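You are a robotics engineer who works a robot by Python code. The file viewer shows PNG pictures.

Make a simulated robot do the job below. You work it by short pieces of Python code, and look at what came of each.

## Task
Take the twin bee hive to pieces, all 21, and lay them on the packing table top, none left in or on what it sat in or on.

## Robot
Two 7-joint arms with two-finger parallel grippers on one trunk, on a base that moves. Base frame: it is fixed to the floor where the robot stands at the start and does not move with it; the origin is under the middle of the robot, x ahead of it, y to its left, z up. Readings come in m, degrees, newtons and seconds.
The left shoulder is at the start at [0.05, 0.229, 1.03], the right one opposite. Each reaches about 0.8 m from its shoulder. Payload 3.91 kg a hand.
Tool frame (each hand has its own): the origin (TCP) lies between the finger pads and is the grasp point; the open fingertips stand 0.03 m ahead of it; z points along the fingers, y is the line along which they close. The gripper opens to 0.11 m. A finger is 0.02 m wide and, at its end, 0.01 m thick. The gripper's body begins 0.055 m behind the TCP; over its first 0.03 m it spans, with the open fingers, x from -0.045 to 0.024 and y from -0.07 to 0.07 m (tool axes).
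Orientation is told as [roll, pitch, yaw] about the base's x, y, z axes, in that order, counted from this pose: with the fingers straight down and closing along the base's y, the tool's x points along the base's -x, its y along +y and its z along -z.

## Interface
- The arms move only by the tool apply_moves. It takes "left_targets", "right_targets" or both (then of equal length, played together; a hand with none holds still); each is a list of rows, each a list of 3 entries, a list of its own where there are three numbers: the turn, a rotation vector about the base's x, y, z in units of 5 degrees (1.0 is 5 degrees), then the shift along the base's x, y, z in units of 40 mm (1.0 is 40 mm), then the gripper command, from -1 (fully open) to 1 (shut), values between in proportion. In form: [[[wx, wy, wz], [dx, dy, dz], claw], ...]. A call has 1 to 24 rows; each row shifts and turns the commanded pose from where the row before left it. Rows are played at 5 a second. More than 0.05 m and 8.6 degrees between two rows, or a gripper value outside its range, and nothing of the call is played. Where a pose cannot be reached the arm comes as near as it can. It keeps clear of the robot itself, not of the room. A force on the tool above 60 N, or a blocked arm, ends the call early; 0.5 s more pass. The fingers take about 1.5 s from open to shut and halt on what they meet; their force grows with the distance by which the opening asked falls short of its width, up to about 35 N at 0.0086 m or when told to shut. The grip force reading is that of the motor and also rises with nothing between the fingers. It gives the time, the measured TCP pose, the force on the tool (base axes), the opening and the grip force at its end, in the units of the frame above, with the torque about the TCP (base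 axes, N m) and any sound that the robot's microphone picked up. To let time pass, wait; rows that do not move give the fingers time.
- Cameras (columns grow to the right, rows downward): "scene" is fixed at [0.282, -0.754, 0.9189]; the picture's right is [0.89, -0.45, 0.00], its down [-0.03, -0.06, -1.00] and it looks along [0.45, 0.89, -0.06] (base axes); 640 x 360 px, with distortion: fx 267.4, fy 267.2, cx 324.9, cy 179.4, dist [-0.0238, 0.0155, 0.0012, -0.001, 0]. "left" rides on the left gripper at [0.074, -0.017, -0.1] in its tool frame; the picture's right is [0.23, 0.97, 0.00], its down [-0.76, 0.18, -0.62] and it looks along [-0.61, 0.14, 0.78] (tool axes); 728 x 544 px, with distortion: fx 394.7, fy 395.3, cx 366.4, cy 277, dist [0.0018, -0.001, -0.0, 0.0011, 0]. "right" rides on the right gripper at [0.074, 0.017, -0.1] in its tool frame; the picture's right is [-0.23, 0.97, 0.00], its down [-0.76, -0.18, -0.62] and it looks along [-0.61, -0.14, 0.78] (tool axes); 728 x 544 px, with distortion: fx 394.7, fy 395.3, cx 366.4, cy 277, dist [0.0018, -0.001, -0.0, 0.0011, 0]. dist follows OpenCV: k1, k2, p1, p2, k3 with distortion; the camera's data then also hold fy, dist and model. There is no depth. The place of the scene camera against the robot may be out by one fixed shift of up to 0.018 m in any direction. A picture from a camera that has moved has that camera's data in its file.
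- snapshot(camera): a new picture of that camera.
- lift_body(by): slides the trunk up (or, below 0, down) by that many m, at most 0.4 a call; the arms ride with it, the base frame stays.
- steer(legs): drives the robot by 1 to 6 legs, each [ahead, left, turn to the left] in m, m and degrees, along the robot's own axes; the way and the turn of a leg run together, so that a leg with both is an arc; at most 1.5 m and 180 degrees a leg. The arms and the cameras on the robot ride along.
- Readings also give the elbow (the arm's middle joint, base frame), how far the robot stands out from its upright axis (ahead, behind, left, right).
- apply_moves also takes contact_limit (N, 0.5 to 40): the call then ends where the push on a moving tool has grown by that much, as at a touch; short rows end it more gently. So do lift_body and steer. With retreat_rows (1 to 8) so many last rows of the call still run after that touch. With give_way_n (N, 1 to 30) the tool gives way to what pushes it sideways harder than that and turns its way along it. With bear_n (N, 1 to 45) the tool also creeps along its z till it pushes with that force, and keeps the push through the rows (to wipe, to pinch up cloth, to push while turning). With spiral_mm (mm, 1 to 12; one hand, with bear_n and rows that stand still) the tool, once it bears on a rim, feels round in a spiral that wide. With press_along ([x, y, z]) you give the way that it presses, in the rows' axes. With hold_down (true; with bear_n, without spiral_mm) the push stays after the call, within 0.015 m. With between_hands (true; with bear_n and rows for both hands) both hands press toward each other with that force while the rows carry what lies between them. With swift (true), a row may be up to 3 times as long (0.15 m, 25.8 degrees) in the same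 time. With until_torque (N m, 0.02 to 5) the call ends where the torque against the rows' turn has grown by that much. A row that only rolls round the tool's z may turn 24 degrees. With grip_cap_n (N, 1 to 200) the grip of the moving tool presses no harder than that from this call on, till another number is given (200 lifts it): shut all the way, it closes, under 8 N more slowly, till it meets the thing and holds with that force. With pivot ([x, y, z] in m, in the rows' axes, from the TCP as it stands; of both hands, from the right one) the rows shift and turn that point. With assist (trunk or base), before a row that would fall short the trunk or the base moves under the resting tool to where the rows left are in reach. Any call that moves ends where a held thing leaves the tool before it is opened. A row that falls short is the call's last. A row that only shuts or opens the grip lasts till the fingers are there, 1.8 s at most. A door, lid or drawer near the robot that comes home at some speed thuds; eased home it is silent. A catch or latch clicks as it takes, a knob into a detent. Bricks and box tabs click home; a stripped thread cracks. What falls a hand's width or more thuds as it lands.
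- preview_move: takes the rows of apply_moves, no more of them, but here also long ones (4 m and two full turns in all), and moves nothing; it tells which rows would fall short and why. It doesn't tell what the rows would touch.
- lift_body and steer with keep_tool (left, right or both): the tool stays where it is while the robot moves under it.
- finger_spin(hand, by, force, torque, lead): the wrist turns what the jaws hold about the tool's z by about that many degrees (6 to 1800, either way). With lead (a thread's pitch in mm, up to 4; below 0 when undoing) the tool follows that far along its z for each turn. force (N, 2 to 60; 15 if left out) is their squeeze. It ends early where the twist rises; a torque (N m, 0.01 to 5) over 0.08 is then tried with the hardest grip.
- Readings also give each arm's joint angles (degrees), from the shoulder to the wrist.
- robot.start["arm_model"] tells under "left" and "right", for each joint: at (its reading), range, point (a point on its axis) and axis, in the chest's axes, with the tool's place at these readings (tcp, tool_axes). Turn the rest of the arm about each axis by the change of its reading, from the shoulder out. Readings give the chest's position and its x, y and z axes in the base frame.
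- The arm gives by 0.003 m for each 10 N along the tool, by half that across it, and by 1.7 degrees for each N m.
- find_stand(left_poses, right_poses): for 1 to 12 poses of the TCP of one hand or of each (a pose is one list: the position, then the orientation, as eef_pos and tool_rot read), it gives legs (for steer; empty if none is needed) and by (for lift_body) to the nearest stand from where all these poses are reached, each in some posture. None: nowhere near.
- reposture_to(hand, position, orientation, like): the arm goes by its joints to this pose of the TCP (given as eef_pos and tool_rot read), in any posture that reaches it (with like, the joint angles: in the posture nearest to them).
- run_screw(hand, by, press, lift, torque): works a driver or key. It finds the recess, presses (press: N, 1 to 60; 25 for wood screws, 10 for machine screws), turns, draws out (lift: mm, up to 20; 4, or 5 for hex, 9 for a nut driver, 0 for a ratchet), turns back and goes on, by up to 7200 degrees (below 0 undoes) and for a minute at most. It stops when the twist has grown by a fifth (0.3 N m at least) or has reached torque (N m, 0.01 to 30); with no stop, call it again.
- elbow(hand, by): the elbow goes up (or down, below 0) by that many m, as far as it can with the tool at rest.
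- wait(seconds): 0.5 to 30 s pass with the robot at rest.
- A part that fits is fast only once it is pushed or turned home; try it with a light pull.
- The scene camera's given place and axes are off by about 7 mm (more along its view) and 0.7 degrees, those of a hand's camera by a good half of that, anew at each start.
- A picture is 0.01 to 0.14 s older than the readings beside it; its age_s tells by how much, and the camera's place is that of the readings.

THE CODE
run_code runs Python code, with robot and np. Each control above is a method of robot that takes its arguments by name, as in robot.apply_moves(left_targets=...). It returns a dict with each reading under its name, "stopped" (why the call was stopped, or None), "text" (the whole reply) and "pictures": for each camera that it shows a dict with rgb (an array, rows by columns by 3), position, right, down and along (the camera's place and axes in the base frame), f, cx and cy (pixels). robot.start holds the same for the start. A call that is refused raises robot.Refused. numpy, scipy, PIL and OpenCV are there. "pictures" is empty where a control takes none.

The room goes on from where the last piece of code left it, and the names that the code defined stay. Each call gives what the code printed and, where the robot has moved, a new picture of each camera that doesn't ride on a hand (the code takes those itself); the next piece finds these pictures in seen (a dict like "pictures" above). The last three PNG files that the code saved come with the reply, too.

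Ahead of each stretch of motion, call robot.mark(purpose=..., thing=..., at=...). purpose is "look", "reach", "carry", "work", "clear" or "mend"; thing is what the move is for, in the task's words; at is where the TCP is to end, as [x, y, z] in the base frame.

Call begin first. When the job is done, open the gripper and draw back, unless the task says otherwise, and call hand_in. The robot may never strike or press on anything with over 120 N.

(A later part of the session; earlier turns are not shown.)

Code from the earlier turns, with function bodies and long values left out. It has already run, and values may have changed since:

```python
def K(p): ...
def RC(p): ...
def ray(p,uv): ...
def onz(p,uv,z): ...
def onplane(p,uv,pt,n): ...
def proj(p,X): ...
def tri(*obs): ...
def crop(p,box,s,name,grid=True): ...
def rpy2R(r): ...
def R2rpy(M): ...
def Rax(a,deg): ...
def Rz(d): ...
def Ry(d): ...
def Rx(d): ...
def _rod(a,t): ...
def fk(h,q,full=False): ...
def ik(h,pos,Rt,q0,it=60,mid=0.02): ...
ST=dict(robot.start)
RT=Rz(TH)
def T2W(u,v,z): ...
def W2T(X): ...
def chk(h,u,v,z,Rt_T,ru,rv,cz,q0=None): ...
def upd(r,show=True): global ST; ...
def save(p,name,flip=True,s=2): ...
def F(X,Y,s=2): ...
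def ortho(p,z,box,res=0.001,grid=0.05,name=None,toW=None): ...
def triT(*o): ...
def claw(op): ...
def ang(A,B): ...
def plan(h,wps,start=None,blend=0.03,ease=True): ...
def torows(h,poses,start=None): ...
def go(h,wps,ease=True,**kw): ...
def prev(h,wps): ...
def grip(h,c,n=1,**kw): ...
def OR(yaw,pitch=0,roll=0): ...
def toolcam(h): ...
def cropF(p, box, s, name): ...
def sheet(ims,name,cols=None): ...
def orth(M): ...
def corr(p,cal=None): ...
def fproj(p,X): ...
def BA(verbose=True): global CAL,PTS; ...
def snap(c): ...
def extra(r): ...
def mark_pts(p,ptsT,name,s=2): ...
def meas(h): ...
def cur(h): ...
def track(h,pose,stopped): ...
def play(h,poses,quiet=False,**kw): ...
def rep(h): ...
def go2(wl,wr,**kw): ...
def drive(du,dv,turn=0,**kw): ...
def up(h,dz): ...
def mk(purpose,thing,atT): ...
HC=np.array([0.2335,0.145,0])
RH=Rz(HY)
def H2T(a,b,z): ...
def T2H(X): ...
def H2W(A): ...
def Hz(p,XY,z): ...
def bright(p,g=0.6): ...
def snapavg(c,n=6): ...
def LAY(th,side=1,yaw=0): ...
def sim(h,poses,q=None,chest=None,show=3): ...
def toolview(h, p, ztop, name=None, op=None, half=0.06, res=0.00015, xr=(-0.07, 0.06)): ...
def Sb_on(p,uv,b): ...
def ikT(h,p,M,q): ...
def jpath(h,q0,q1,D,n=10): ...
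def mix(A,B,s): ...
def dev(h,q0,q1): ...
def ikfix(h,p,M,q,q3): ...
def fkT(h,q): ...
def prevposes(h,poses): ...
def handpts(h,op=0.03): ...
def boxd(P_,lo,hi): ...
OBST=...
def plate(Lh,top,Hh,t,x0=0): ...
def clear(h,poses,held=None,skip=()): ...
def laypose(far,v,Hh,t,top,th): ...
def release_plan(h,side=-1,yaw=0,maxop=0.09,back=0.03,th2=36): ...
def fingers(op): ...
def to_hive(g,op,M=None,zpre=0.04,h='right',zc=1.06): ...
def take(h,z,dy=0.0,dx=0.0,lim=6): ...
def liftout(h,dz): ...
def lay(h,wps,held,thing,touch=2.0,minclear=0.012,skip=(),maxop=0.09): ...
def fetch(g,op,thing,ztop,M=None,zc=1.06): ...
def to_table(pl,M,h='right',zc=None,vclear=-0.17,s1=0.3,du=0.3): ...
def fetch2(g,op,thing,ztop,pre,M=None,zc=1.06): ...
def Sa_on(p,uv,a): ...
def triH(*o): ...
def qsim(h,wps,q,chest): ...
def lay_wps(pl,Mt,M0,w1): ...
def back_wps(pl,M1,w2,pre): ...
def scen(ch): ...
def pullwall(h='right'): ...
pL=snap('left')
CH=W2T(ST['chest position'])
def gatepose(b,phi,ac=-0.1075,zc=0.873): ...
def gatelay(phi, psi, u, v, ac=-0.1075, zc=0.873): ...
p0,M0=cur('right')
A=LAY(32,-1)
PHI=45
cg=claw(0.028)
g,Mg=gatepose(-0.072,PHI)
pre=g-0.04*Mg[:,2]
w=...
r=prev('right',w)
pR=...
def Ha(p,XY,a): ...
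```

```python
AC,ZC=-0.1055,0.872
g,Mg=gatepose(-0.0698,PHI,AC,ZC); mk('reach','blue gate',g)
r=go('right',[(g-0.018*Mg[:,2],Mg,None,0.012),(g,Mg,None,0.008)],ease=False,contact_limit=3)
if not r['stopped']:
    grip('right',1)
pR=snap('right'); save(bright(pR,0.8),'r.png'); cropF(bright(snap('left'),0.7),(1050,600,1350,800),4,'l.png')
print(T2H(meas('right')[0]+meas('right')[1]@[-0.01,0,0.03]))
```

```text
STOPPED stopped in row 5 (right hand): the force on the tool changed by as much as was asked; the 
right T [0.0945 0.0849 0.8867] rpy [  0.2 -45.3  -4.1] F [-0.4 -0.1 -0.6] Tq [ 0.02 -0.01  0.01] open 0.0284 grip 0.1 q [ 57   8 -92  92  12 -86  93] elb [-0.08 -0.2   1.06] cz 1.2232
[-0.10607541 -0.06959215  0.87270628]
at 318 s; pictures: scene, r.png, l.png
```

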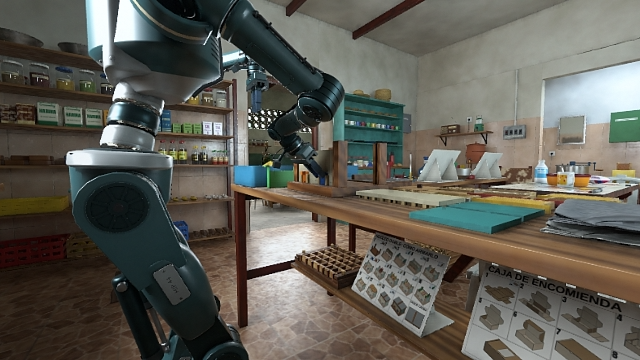

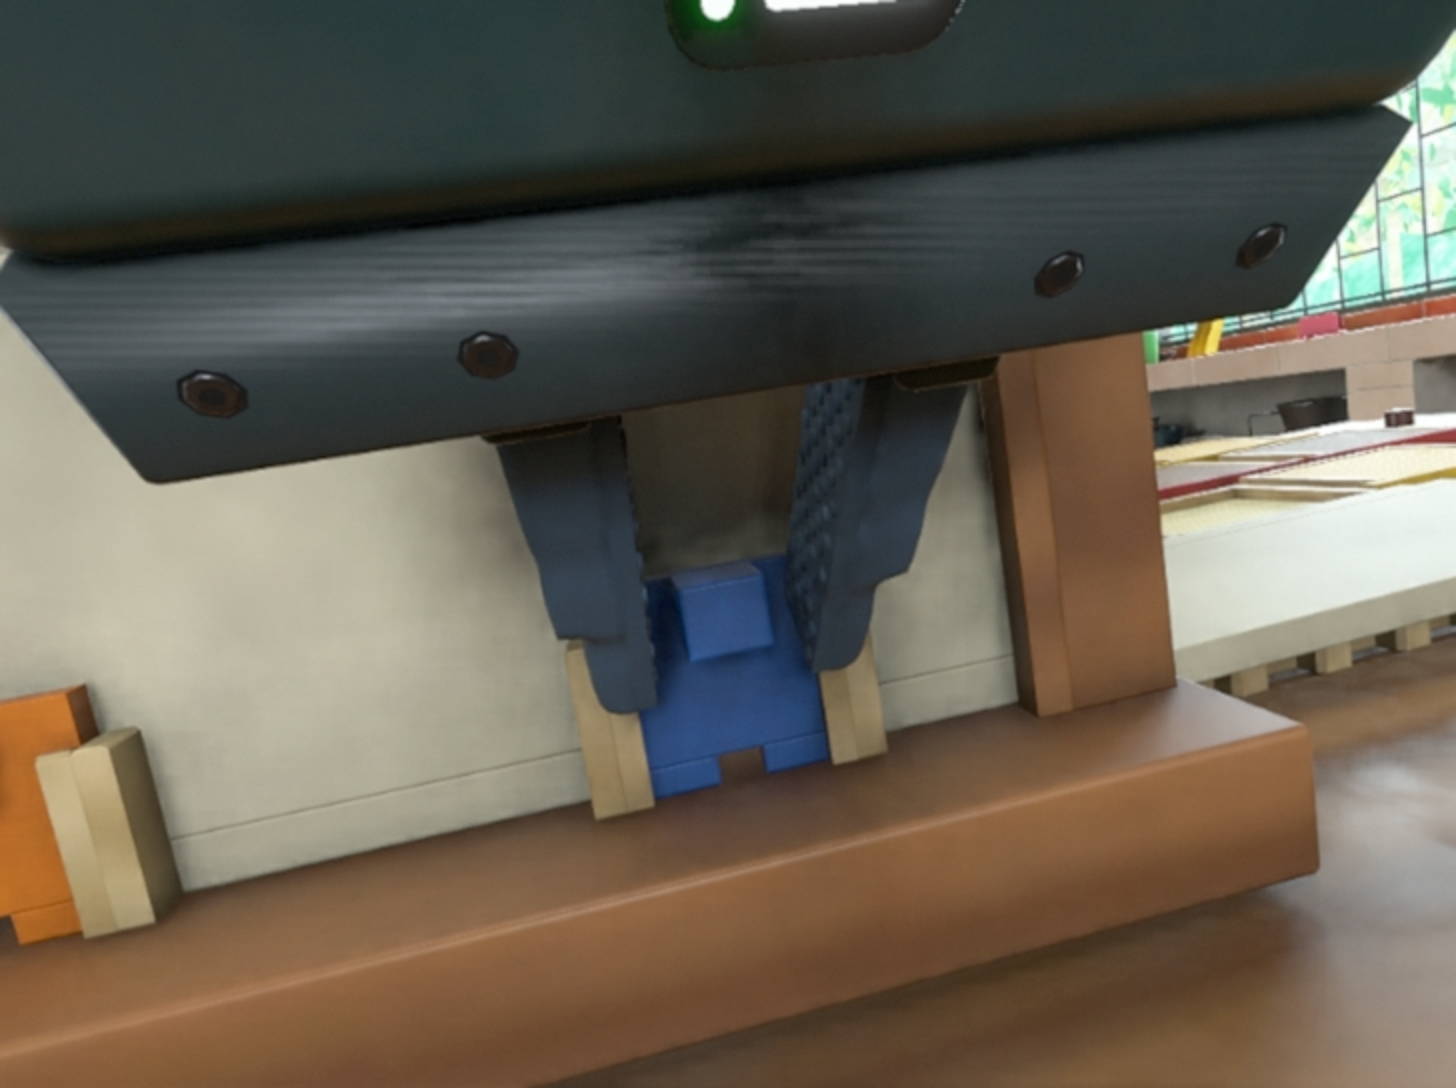

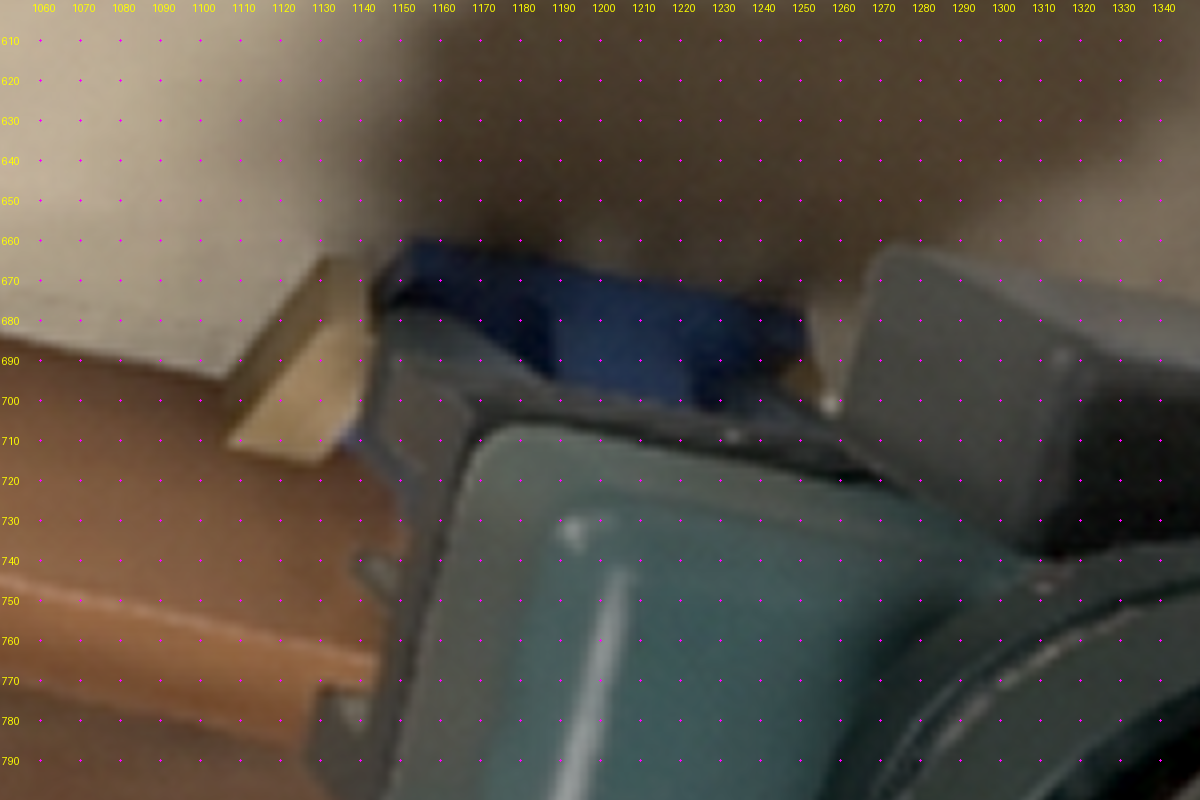

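```python
grip('right',1)
pc,Mc_=meas('right'); tipH=T2H(pc+Mc_@[-0.01,0,0.03]); print(tipH)
# gate points in the tool frame
def gatepts(h,b):
    p,M=meas(h); return np.array([M.T@(H2T(a,b+d,z)-p) for a in (-0.0975,-0.103) for d in (-0.024,0,0.024) for z in (0.833,0.856,0.879)])
GP=gatepts('right',-0.0698); g0=cur('right')[0].copy()
if 0.011<ST['right_opening']<0.019:
    mk('work','blue gate',up('right',0.044))
    r=go('right',[(up('right',0.044),None,1,0.008)],ease=False,contact_limit=8)
    pR=snap('right'); save(bright(pR,0.8),'r.png')
```

```text
right T [0.0945 0.0848 0.8868] rpy [  0.2 -45.3  -4.1] F [-0.5  0.2 -0.1] Tq [-0.01  0.01 -0.02] open 0.0148 grip 34.6 q [ 57   8 -92  92  12 -86  93] elb [-0.08 -0.2   1.06] cz 1.2232
[-0.10608482 -0.06969171  0.87280628]
right T [0.0957 0.0862 0.9307] rpy [  0.3 -45.1  -4.2] F [-0.3 -0.   0.1] Tq [-0.02  0.02 -0.01] open 0.0148 grip 35.2 q [ 60   8 -88  97  15 -91  90] elb [-0.07 -0.2   1.07] cz 1.2232
at 321 s; pictures: scene, r.png
```

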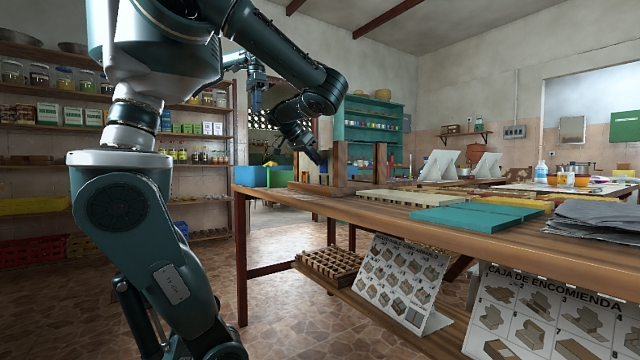

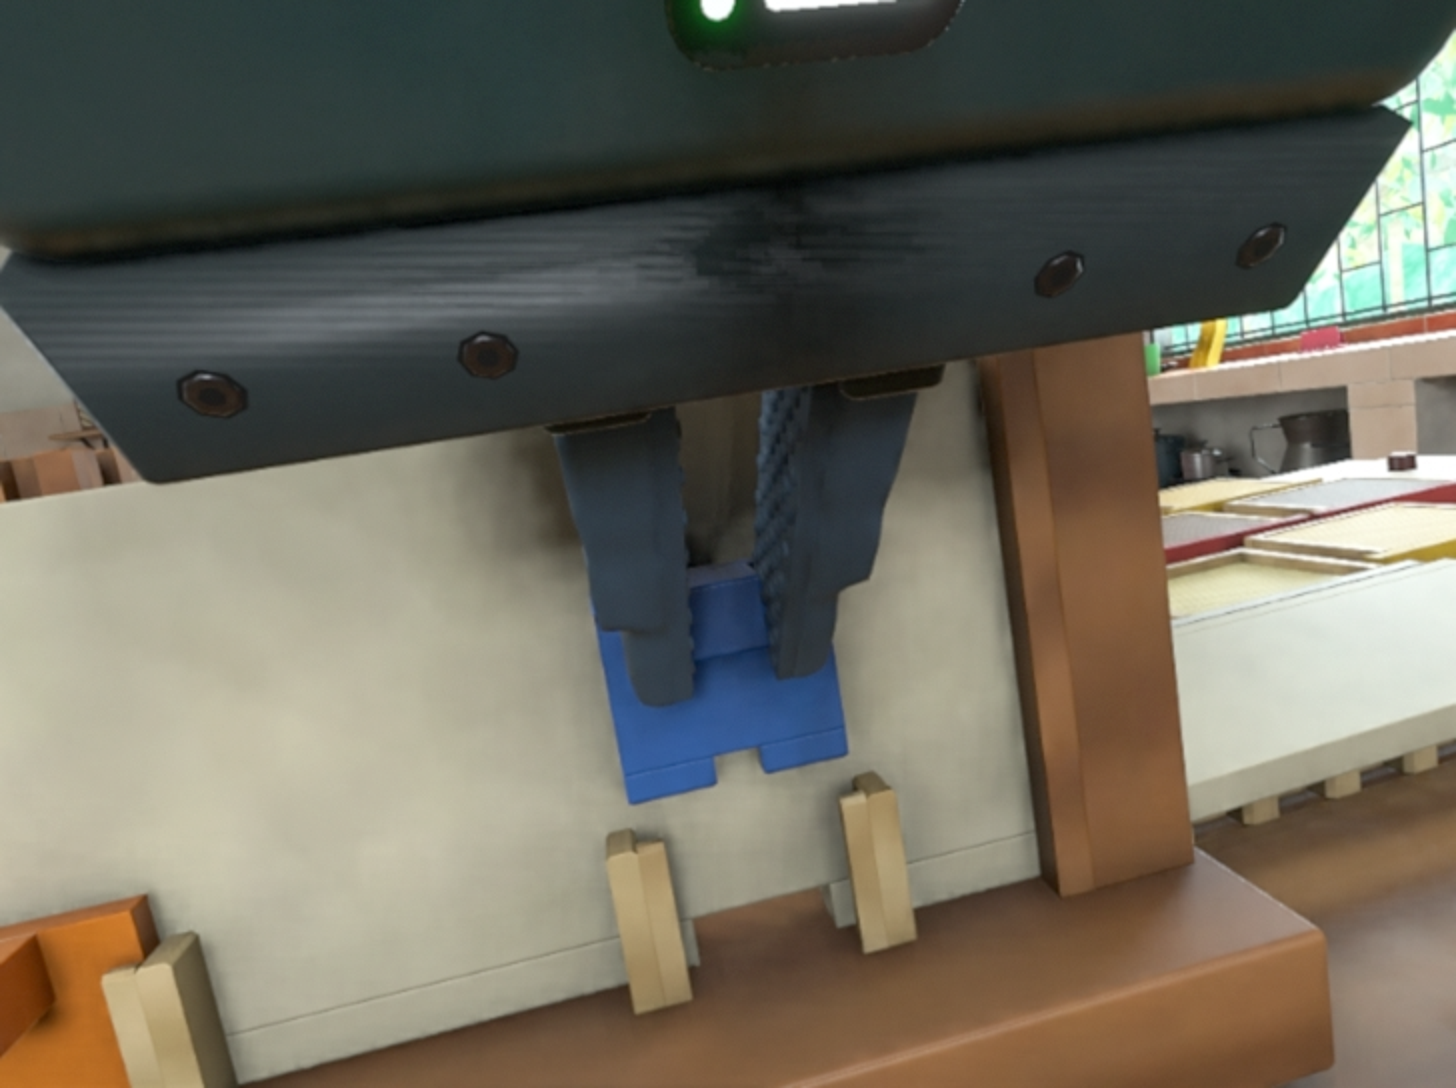

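```python
pc,Mc_=cur('right')
pl,Ml=gatelay(PHI,-100,0.048,0.075,-0.1061,0.8728); print(pl,(GP@Ml.T+pl).min(0),(GP@Ml.T+pl).max(0))
w=[(pc+[-0.035,-0.002,0.004],mix(Mc_,Ml,0.1),1,0.025),((0.042,pl[1],0.905),mix(Mc_,Ml,0.65),1),(pl+[0,0,0.025],Ml,1,0.035),(pl+[0,0,0.004],Ml,1,0.015)]
qR=np.array(ST['right_joint angles']); print(qsim('right',w,qR,CH)); ps=plan('right',w); clear('right',ps,GP); clear('right',ps[2:],np.vstack([GP,fingers(0.016)]))
print([round(float(boxd((GP@M.T+p-HC)@RH,*OBST['hive'][1:])),3) for p,M,c in ps])
r=prev('right',w+[(pl+[0,0,-0.005],Ml)])
# distance to the left hand
LP=np.vstack([handpts('left'),fingers(0.03)])@cur('left')[1].T+cur('left')[0]
print(min(np.linalg.norm((handpts('right')@M.T+p)[:,None]-LP[None],axis=2).min() for p,M,c in ps))
```

```text
[0.04262695 0.04452794 0.83888427] [0.0202705  0.0482785  0.80196558] [0.07543908 0.10184642 0.8077412 ]
(array([ 18.70202574,  17.03381081, -35.89412789,  94.23680999,
        56.87996944, -67.26001229, 132.07280702]), 'err 0.000 dq 3 q3min -87 q4 94..104 q5 15..56 q6 -96..-67 q7 91..134')
clear {'hand-hive': (0.004, 13), 'hand-base': (0.02, 19), 'hand-table': (0.048, 19), 'held-hive': (0.0, 0), 'held-base': (0.021, 18), 'held-table': (0.004, 19)} of 20
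clear {'hand-hive': (0.004, 11), 'hand-base': (0.02, 17), 'hand-table': (0.048, 17), 'held-hive': (0.022, 0), 'held-base': (0.021, 16), 'held-table': (0.004, 17)} of 18
[0.0, 0.011, 0.022, 0.025, 0.026, 0.028, 0.03, 0.032, 0.034, 0.037, 0.039, 0.042, 0.044, 0.046, 0.047, 0.049, 0.049, 0.048, 0.048, 0.048]
every row is in reach
0.13614961774625126
at 321 s; pictures: scene
```

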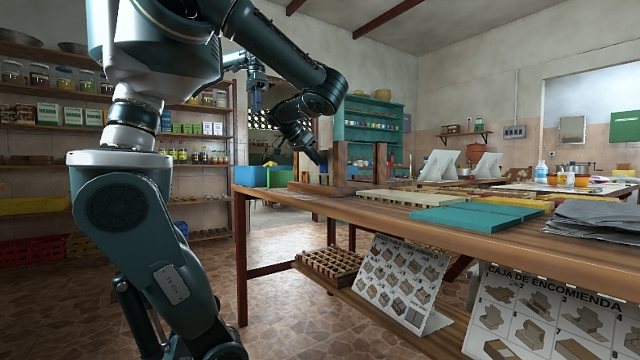

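```python
def hd(h,ps,box='hive'):
    return [int(1000*float(boxd((handpts(h)@M.T+p-HC)@RH,*OBST[box][1:]))) for p,M,c in ps]
for psi in (-100,-110,-120):
  for um in (0.03,0.018):
    pl,Ml=gatelay(PHI,psi,0.048,0.075,-0.1061,0.8728)
    w=[(pc+[-0.04,-0.002,0.003],mix(Mc_,Ml,0.12),1,0.025),((um,pl[1]+0.005,0.895),mix(Mc_,Ml,0.68),1),(pl+[-0.006,0,0.022],Ml,1,0.035),(pl+[0,0,0.004],Ml,1,0.015)]
    ps=plan('right',w); print(psi,um,len(ps),hd('right',ps),min(hd('right',ps,'base')),qsim('right',w,qR,CH)[1],(GP@Ml.T+pl).min(0).round(3),(GP@Ml.T+pl).max(0).round(3))
```

```text
-100 0.03 19 [42, 51, 57, 54, 46, 38, 30, 23, 19, 17, 16, 15, 14, 14, 15, 18, 15, 11, 10] 19 err 0.000 dq 3 q3min -86 q4 94..105 q5 15..56 q6 -96..-67 q7 91..134 [0.02  0.048 0.802] [0.075 0.102 0.808]
-100 0.018 19 [42, 51, 57, 55, 48, 42, 35, 30, 27, 26, 26, 26, 23, 21, 20, 20, 16, 11, 10] 19 err 0.000 dq 3 q3min -86 q4 94..107 q5 15..56 q6 -97..-67 q7 91..134 [0.02  0.048 0.802] [0.075 0.102 0.808]
-110 0.03 20 [41, 50, 57, 56, 49, 42, 35, 28, 23, 21, 21, 22, 23, 24, 27, 30, 28, 26, 23, 21] 27 err 0.000 dq 4 q3min -87 q4 97..107 q5 15..46 q6 -97..-64 q7 91..145 [0.017 0.045 0.802] [0.078 0.105 0.808]
-110 0.018 20 [41, 50, 57, 57, 51, 45, 39, 34, 31, 30, 31, 33, 33, 33, 33, 34, 30, 26, 23, 21] 27 err 0.000 dq 4 q3min -87 q4 97..109 q5 15..46 q6 -97..-64 q7 91..145 [0.017 0.045 0.802] [0.078 0.105 0.808]
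-120 0.03 21 [41, 50, 57, 57, 52, 46, 40, 34, 29, 26, 26, 27, 30, 33, 37, 40, 39, 39, 38, 36, 34] 42 err 0.000 dq 4 q3min -87 q4 97..109 q5 15..35 q6 -97..-62 q7 91..155 [0.016 0.043 0.802] [0.08  0.107 0.808]
-120 0.018 21 [41, 50, 57, 58, 53, 48, 43, 39, 36, 34, 35, 38, 41, 43, 45, 46, 43, 41, 39, 36, 34] 42 err 0.000 dq 4 q3min -87 q4 97..111 q5 15..35 q6 -97..-62 q7 91..155 [0.016 0.043 0.802] [0.08  0.107 0.808]
at 321 s; pictures: none, as the robot has not moved
```

```python
pl,Ml=gatelay(PHI,-111,0.05,0.075,-0.1061,0.8728)
w=[(pc+[-0.04,-0.002,0.003],mix(Mc_,Ml,0.12),1,0.025),((0.022,pl[1]+0.005,0.895),mix(Mc_,Ml,0.68),1),(pl+[-0.005,0,0.022],Ml,1,0.035),(pl+[0,0,0.005],Ml,1,0.015)]
r=prev('right',w+[(pl+[0,0,-0.005],Ml)])
if 'every row' in r['text']:
    mk('carry','blue gate',pl); r=go('right',w)
    if not r['stopped']:
        r=go('right',[(up('right',-0.009),None,1,0.002)],ease=False,contact_limit=2.0)
        print('planned z',pl[2])
        pR=snap('right'); save(bright(pR,0.8),'r.png'); crop(snap('scene'),(260,140,380,220),8,'s.png',grid=False)
```

```text
every row is in reach
right T [0.0386 0.0461 0.8428] rpy [   0.    45.2 -111.2] F [ 0.2 -0.7  0.5] Tq [-0.   -0.02 -0.01] open 0.0148 grip 35.3 q [ 14  16 -36 100  47 -63 145] elb [-0.25 -0.25  0.94] cz 1.2237
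right T [0.0387 0.0454 0.8347] rpy [ 1.000e-01  4.520e+01 -1.111e+02] F [1.  1.2 0.1] Tq [ 0.01 -0.   -0.03] open 0.0148 grip 34.8 q [ 14  16 -36  98  47 -62 144] elb [-0.25 -0.25  0.94] cz 1.2237
planned z 0.8388842712474619
at 327 s; pictures: scene, r.png, s.png
```

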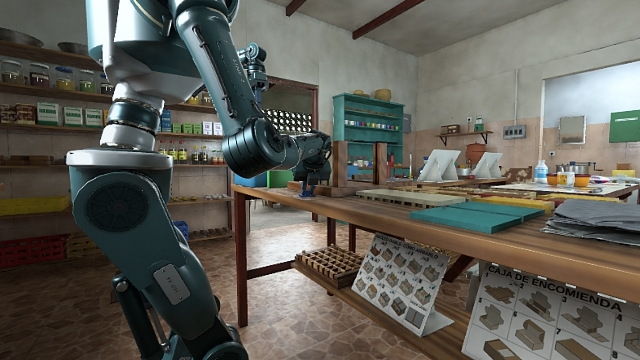

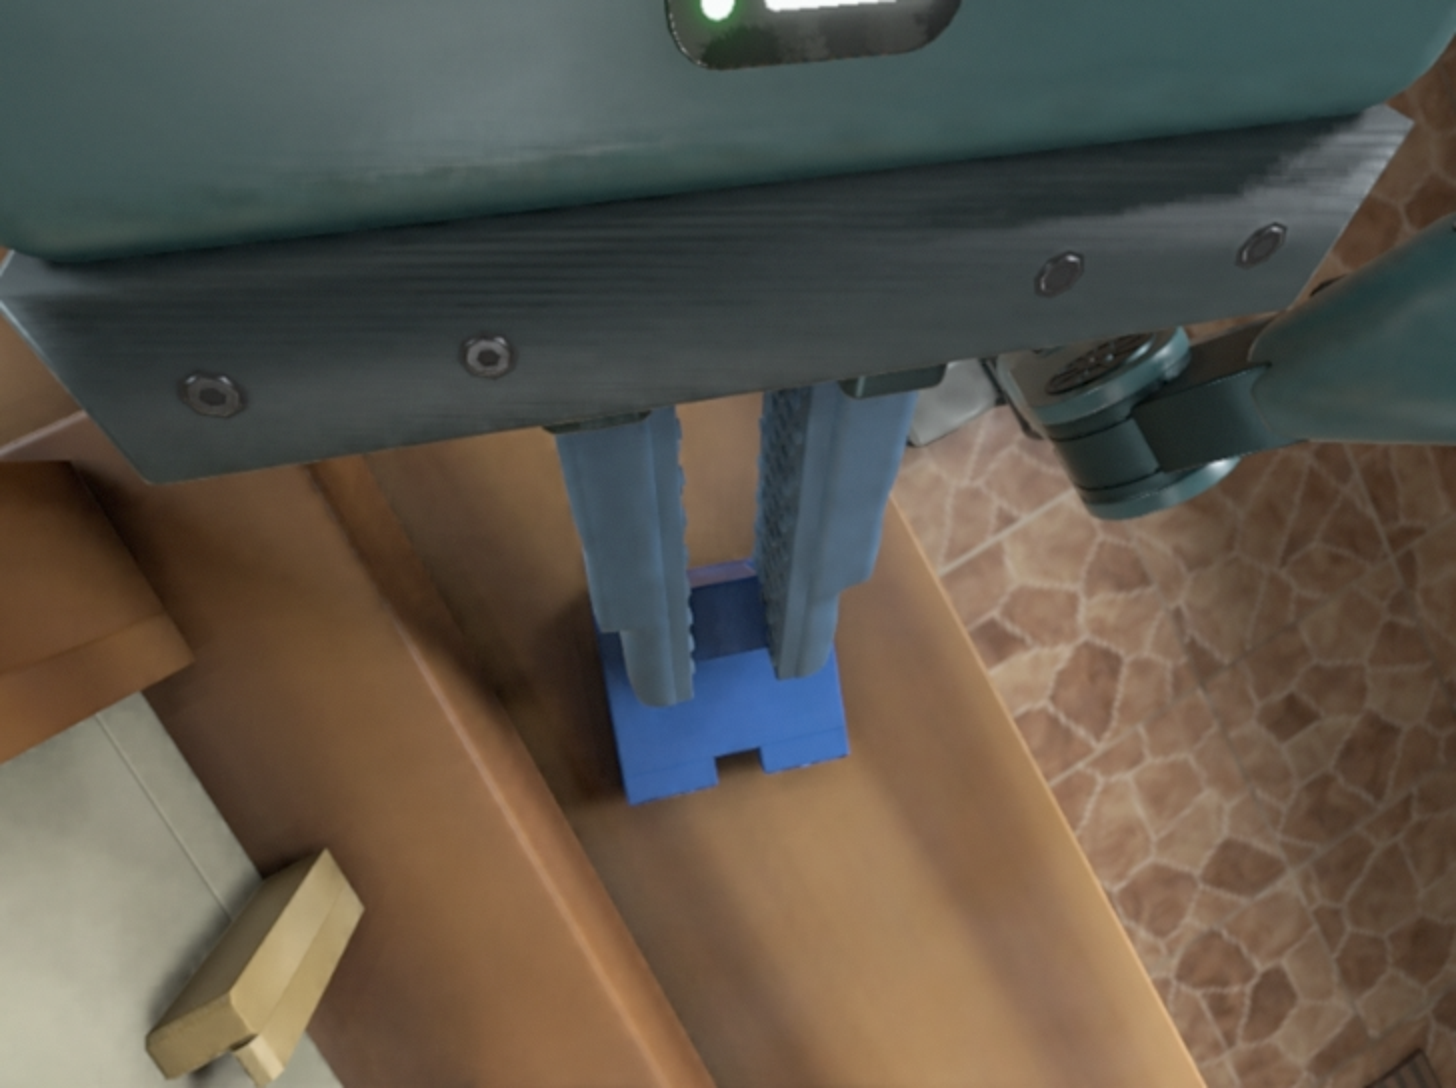

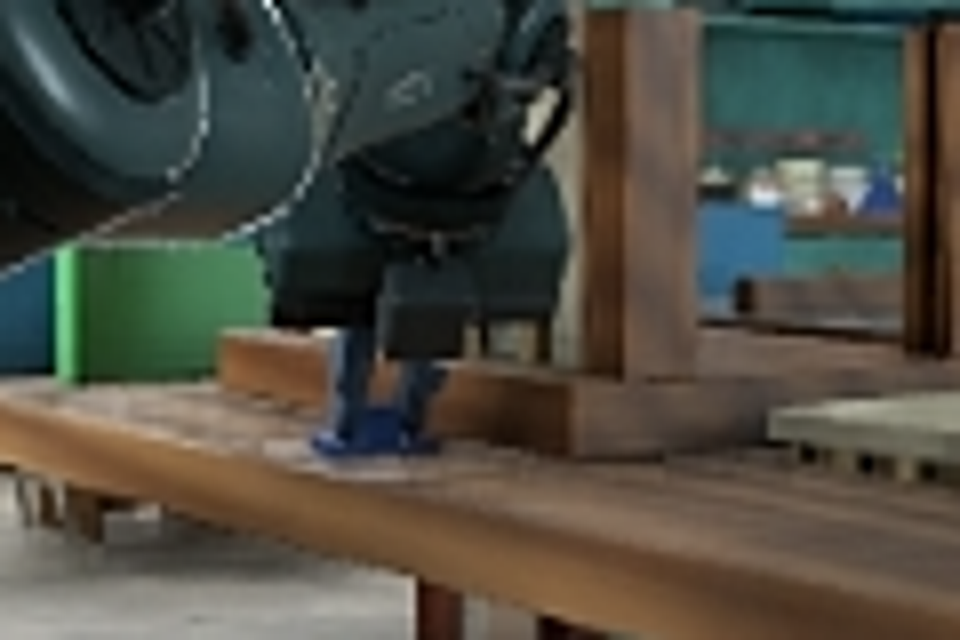

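```python
r=go('right',[(up('right',-0.008),None,1,0.002)],ease=False,contact_limit=2.0)
print(r['stopped'])
if r['stopped']:
    ZG=meas('right')[0][2]
    grip('right',claw(0.032))
pR=snap('right'); save(bright(pR,0.8),'r.png'); crop(snap('scene'),(260,140,380,220),8,'s.png',grid=False)
```

```text
STOPPED stopped in row 3 (right hand): the force on the tool changed by as much as was asked; the 
right T [0.0391 0.045  0.8349] rpy [ 1.000e-01  4.520e+01 -1.111e+02] F [0.6 0.2 1. ] Tq [-0.02  0.01  0.02] open 0.0148 grip 34.7 q [ 14  16 -36  98  47 -62 143] elb [-0.25 -0.25  0.94] cz 1.2237
stopped in row 3 (right hand): the force on the tool changed by as much as was asked; the commanded pose now lies on the row's line, as far along as the tool got
right T [0.0391 0.045  0.8349] rpy [ 1.000e-01  4.520e+01 -1.111e+02] F [-0.4  0.1 -0.4] Tq [ 0.01 -0.01  0.01] open 0.0319 grip 0.0 q [ 14  16 -36  98  47 -62 143] elb [-0.25 -0.25  0.94] cz 1.2237
at 328 s; pictures: scene, r.png, s.png
```

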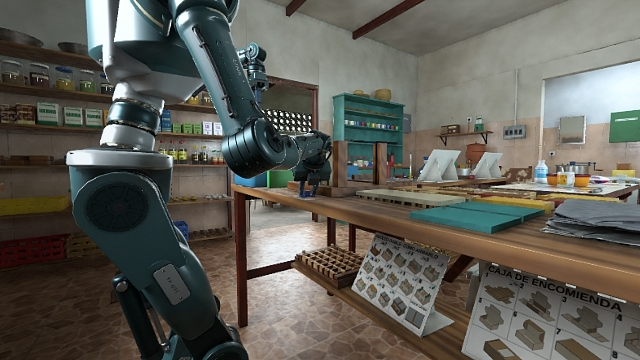

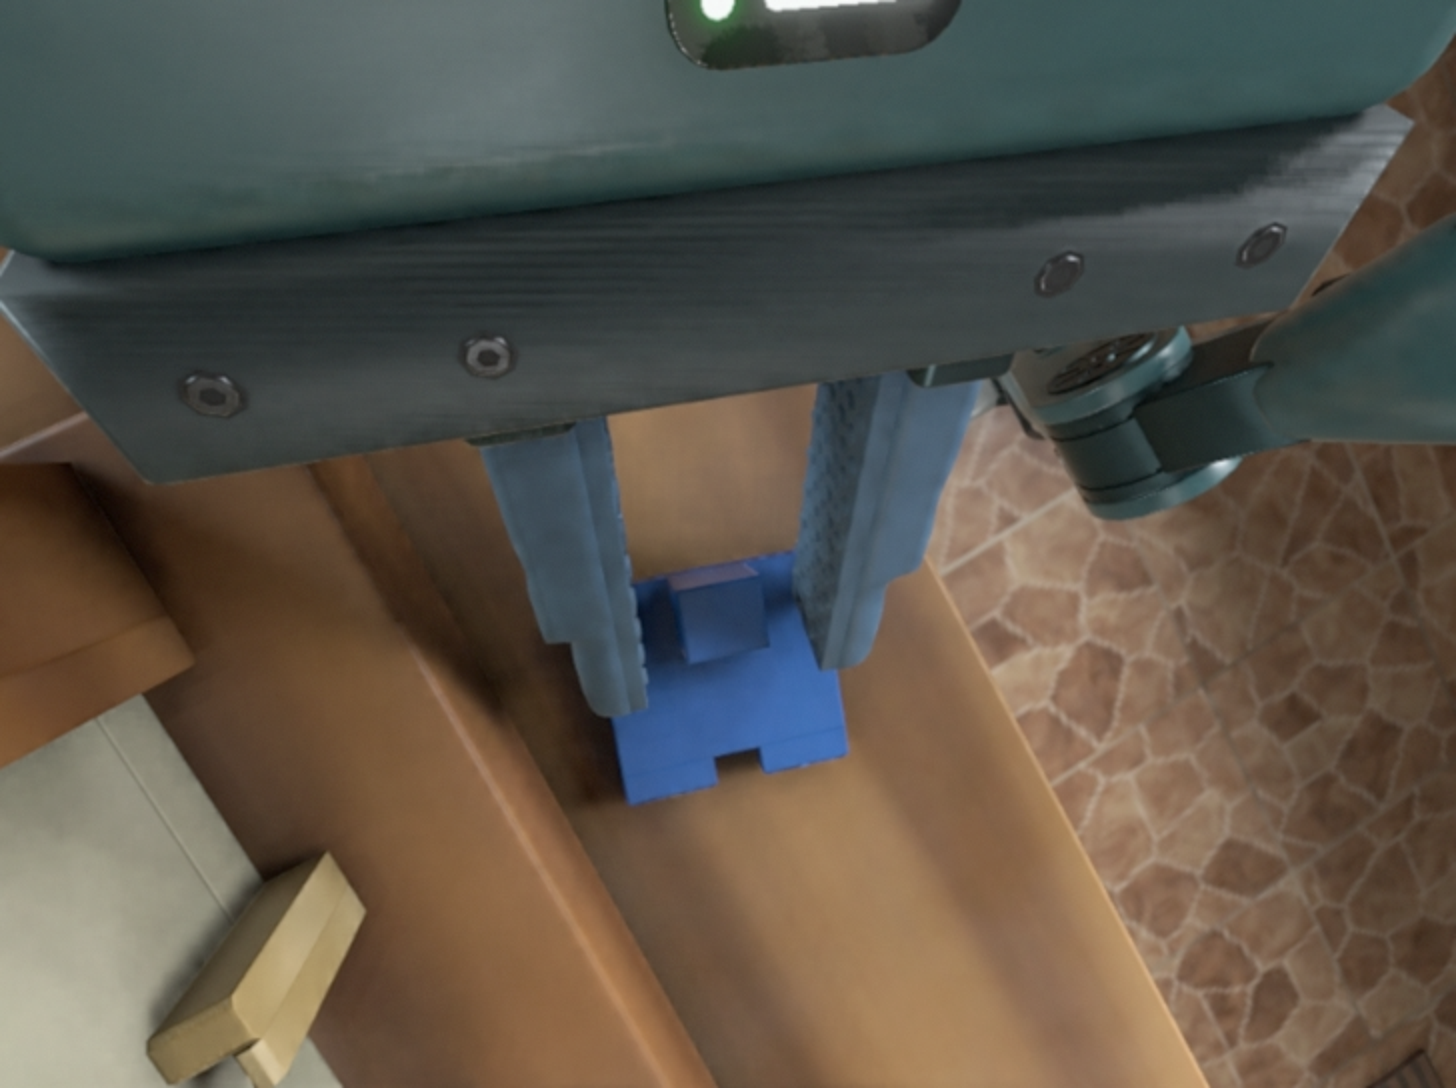

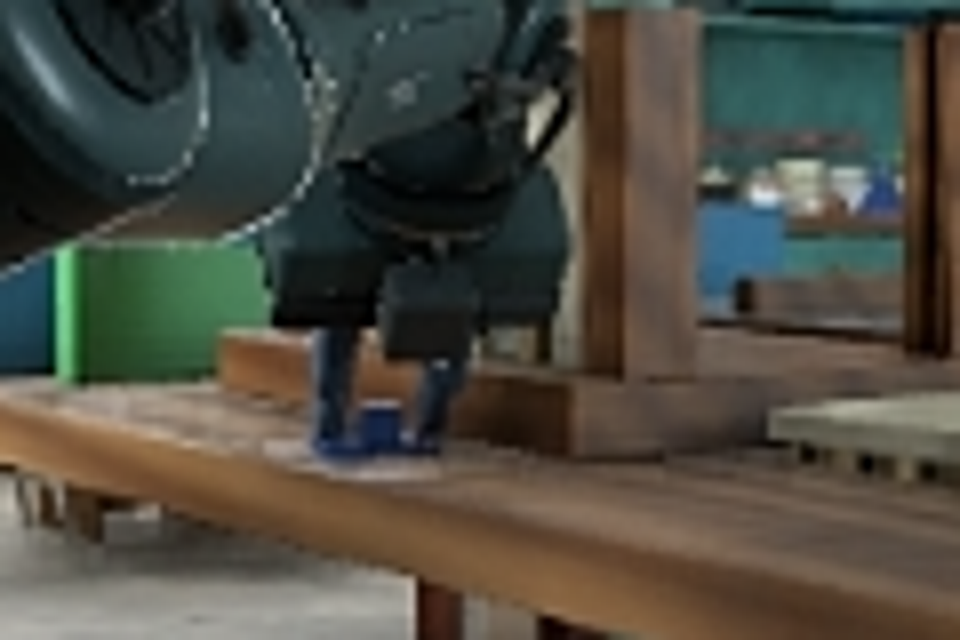

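```python
pc,Mc_=cur('right'); g,Mg=gatepose(0.0738,PHI,-0.1068,0.873); pre=g-0.035*Mg[:,2]
wr=[(pc+[-0.008,-0.008,0.03],Mc_,None,0.02),((0.022,0.13,0.905),mix(Mc_,Mg,0.45),None),(pre+[-0.018,-0.012,0.006],mix(Mc_,Mg,0.92),cg),(pre,Mg,cg,0.02)]
pL_,ML_=cur('left'); wl=[((-0.07,0.47,1.17),OR(0),-1)]
qR=np.array(ST['right_joint angles']); qL=np.array(ST['left_joint angles'])
print(qsim('right',wr,qR,CH)); print(qsim('left',wl,qL,CH)); ps=plan('right',wr); print(hd('right',ps)); clear('right',ps,fingers(0.032))
prev('right',wr); prev('left',wl)
q1=qsim('right',wr+[(g,Mg,1)],qR,CH)[0]
pl,Ml=gatelay(PHI,-111,0.055,0.2,-0.1068,0.873); gu=g+[0,0,0.044]
w=[(gu,Mg,1),(gu+[-0.04,-0.002,0.003],mix(Mg,Ml,0.12),1,0.025),((0.03,pl[1]+0.005,0.895),mix(Mg,Ml,0.68),1),(pl+[-0.005,0,0.022],Ml,1,0.035),(pl+[0,0,0.005],Ml,1,0.015)]
print(qsim('right',w,q1,CH)); ps2=plan('right',w,start=(g,Mg,1)); print(hd('right',ps2))
LP=np.vstack([handpts('left'),fingers(0.11)])@OR(0).T+np.array([-0.07,0.47,1.17])
print(min(np.linalg.norm((handpts('right')@M.T+p)[:,None]-LP[None],axis=2).min() for p,M,c in ps+ps2))
```

```text
(array([ 59.82499134, -19.02902184, -92.34627337,  65.46013684,
        15.76022182, -86.93487171,  93.47372673]), 'err 0.000 dq 4 q3min -92 q4 65..105 q5 15..46 q6 -93..-62 q7 93..146')
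(array([ 140.11247701,   88.92367877, -113.74222238,  116.40586526,
        -76.78078503,  113.        , -150.00848796]), 'err 0.000 dq 8 q3min -113 q4 116..123 q5 -76..-70 q6 94..113 q7 -150..-126')
[22, 26, 29, 32, 33, 32, 32, 33, 35, 38, 39, 40, 42, 45, 49, 54, 58, 62, 63, 61, 60]
clear {'hand-hive': (0.022, 0), 'hand-base': (0.03, 0), 'hand-table': (0.046, 0), 'held-hive': (0.026, 20), 'held-base': (0.022, 0), 'held-table': (0.011, 0)} of 21
every row is in reach
every row is in reach
(array([ 18.25247691,  -2.41857488, -40.89647648,  86.66682166,
        31.56970784, -61.95644925, 149.86309895]), 'err 0.000 dq 4 q3min -91 q4 59..91 q5 15..31 q6 -92..-61 q7 91..151')
[36, 40, 50, 58, 57, 51, 45, 39, 33, 29, 28, 28, 30, 31, 31, 32, 35, 31, 29, 25, 24]
0.13513343700465894
at 328 s; pictures: scene
```

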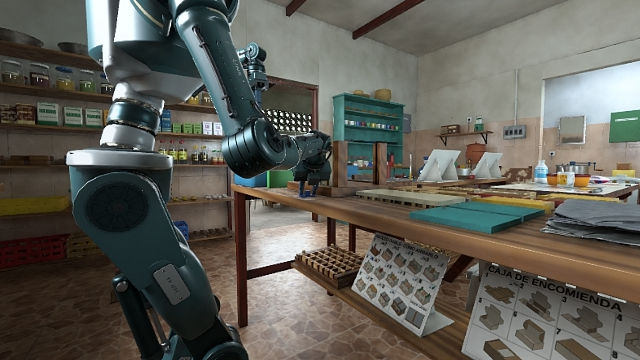

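```python
wl=[((-0.06,0.46,1.14),OR(5,12),-1)]
print(qsim('left',wl,qL,CH))
r1=prev('right',wr+[(g,Mg,1)]+w); r2=prev('left',wl)
if 'every row' in r1['text'] and 'every row' in r2['text']:
    mk('reach','orange gate',g); go2(wl,wr)
    pR=snap('right'); pL=snap('left')
    pts=[H2T(-0.1175,0.0738+d,z) for d in (-0.008,0.008) for z in (0.879,0.865)]+[H2T(-0.1046,0.0755+d,0.833) for d in (-0.031,-0.019,0.019,0.031)]
    mark_pts(bright(pR,0.8),pts,'r.png'); save(pL,'l.png'); cropF(bright(pR,0.8),(570,620,870,880),4,'a.png')
```

```text
(array([ 129.63416166,   95.56954991, -105.82230572,  125.74834305,
        -86.10085635,  101.56249549, -144.27719657]), 'err 0.000 dq 7 q3min -108 q4 124..126 q5 -86..-71 q6 93..101 q7 -144..-125')
every row is in reach
every row is in reach
left T [-0.059   0.4606  1.1395] rpy [  0.  -12.2   5.2] F [-0.2  0.4  1. ] Tq [-0.06 -0.    0.03] open 0.1084 grip 0.0 q [ 127   96 -103  126  -86  102 -144] elb [-0.34  0.59  1.21] cz 1.2235
right T [0.0783 0.2296 0.911 ] rpy [ -0.3 -44.9  -3.6] F [ 0.2 -0.2  0.9] Tq [ 0.01  0.03 -0.01] open 0.0284 grip 0.1 q [ 60 -19 -92  65  16 -87  93] elb [-0.09 -0.06  1.08] cz 1.2235
at 333 s; pictures: scene, r.png, l.png, a.png
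```

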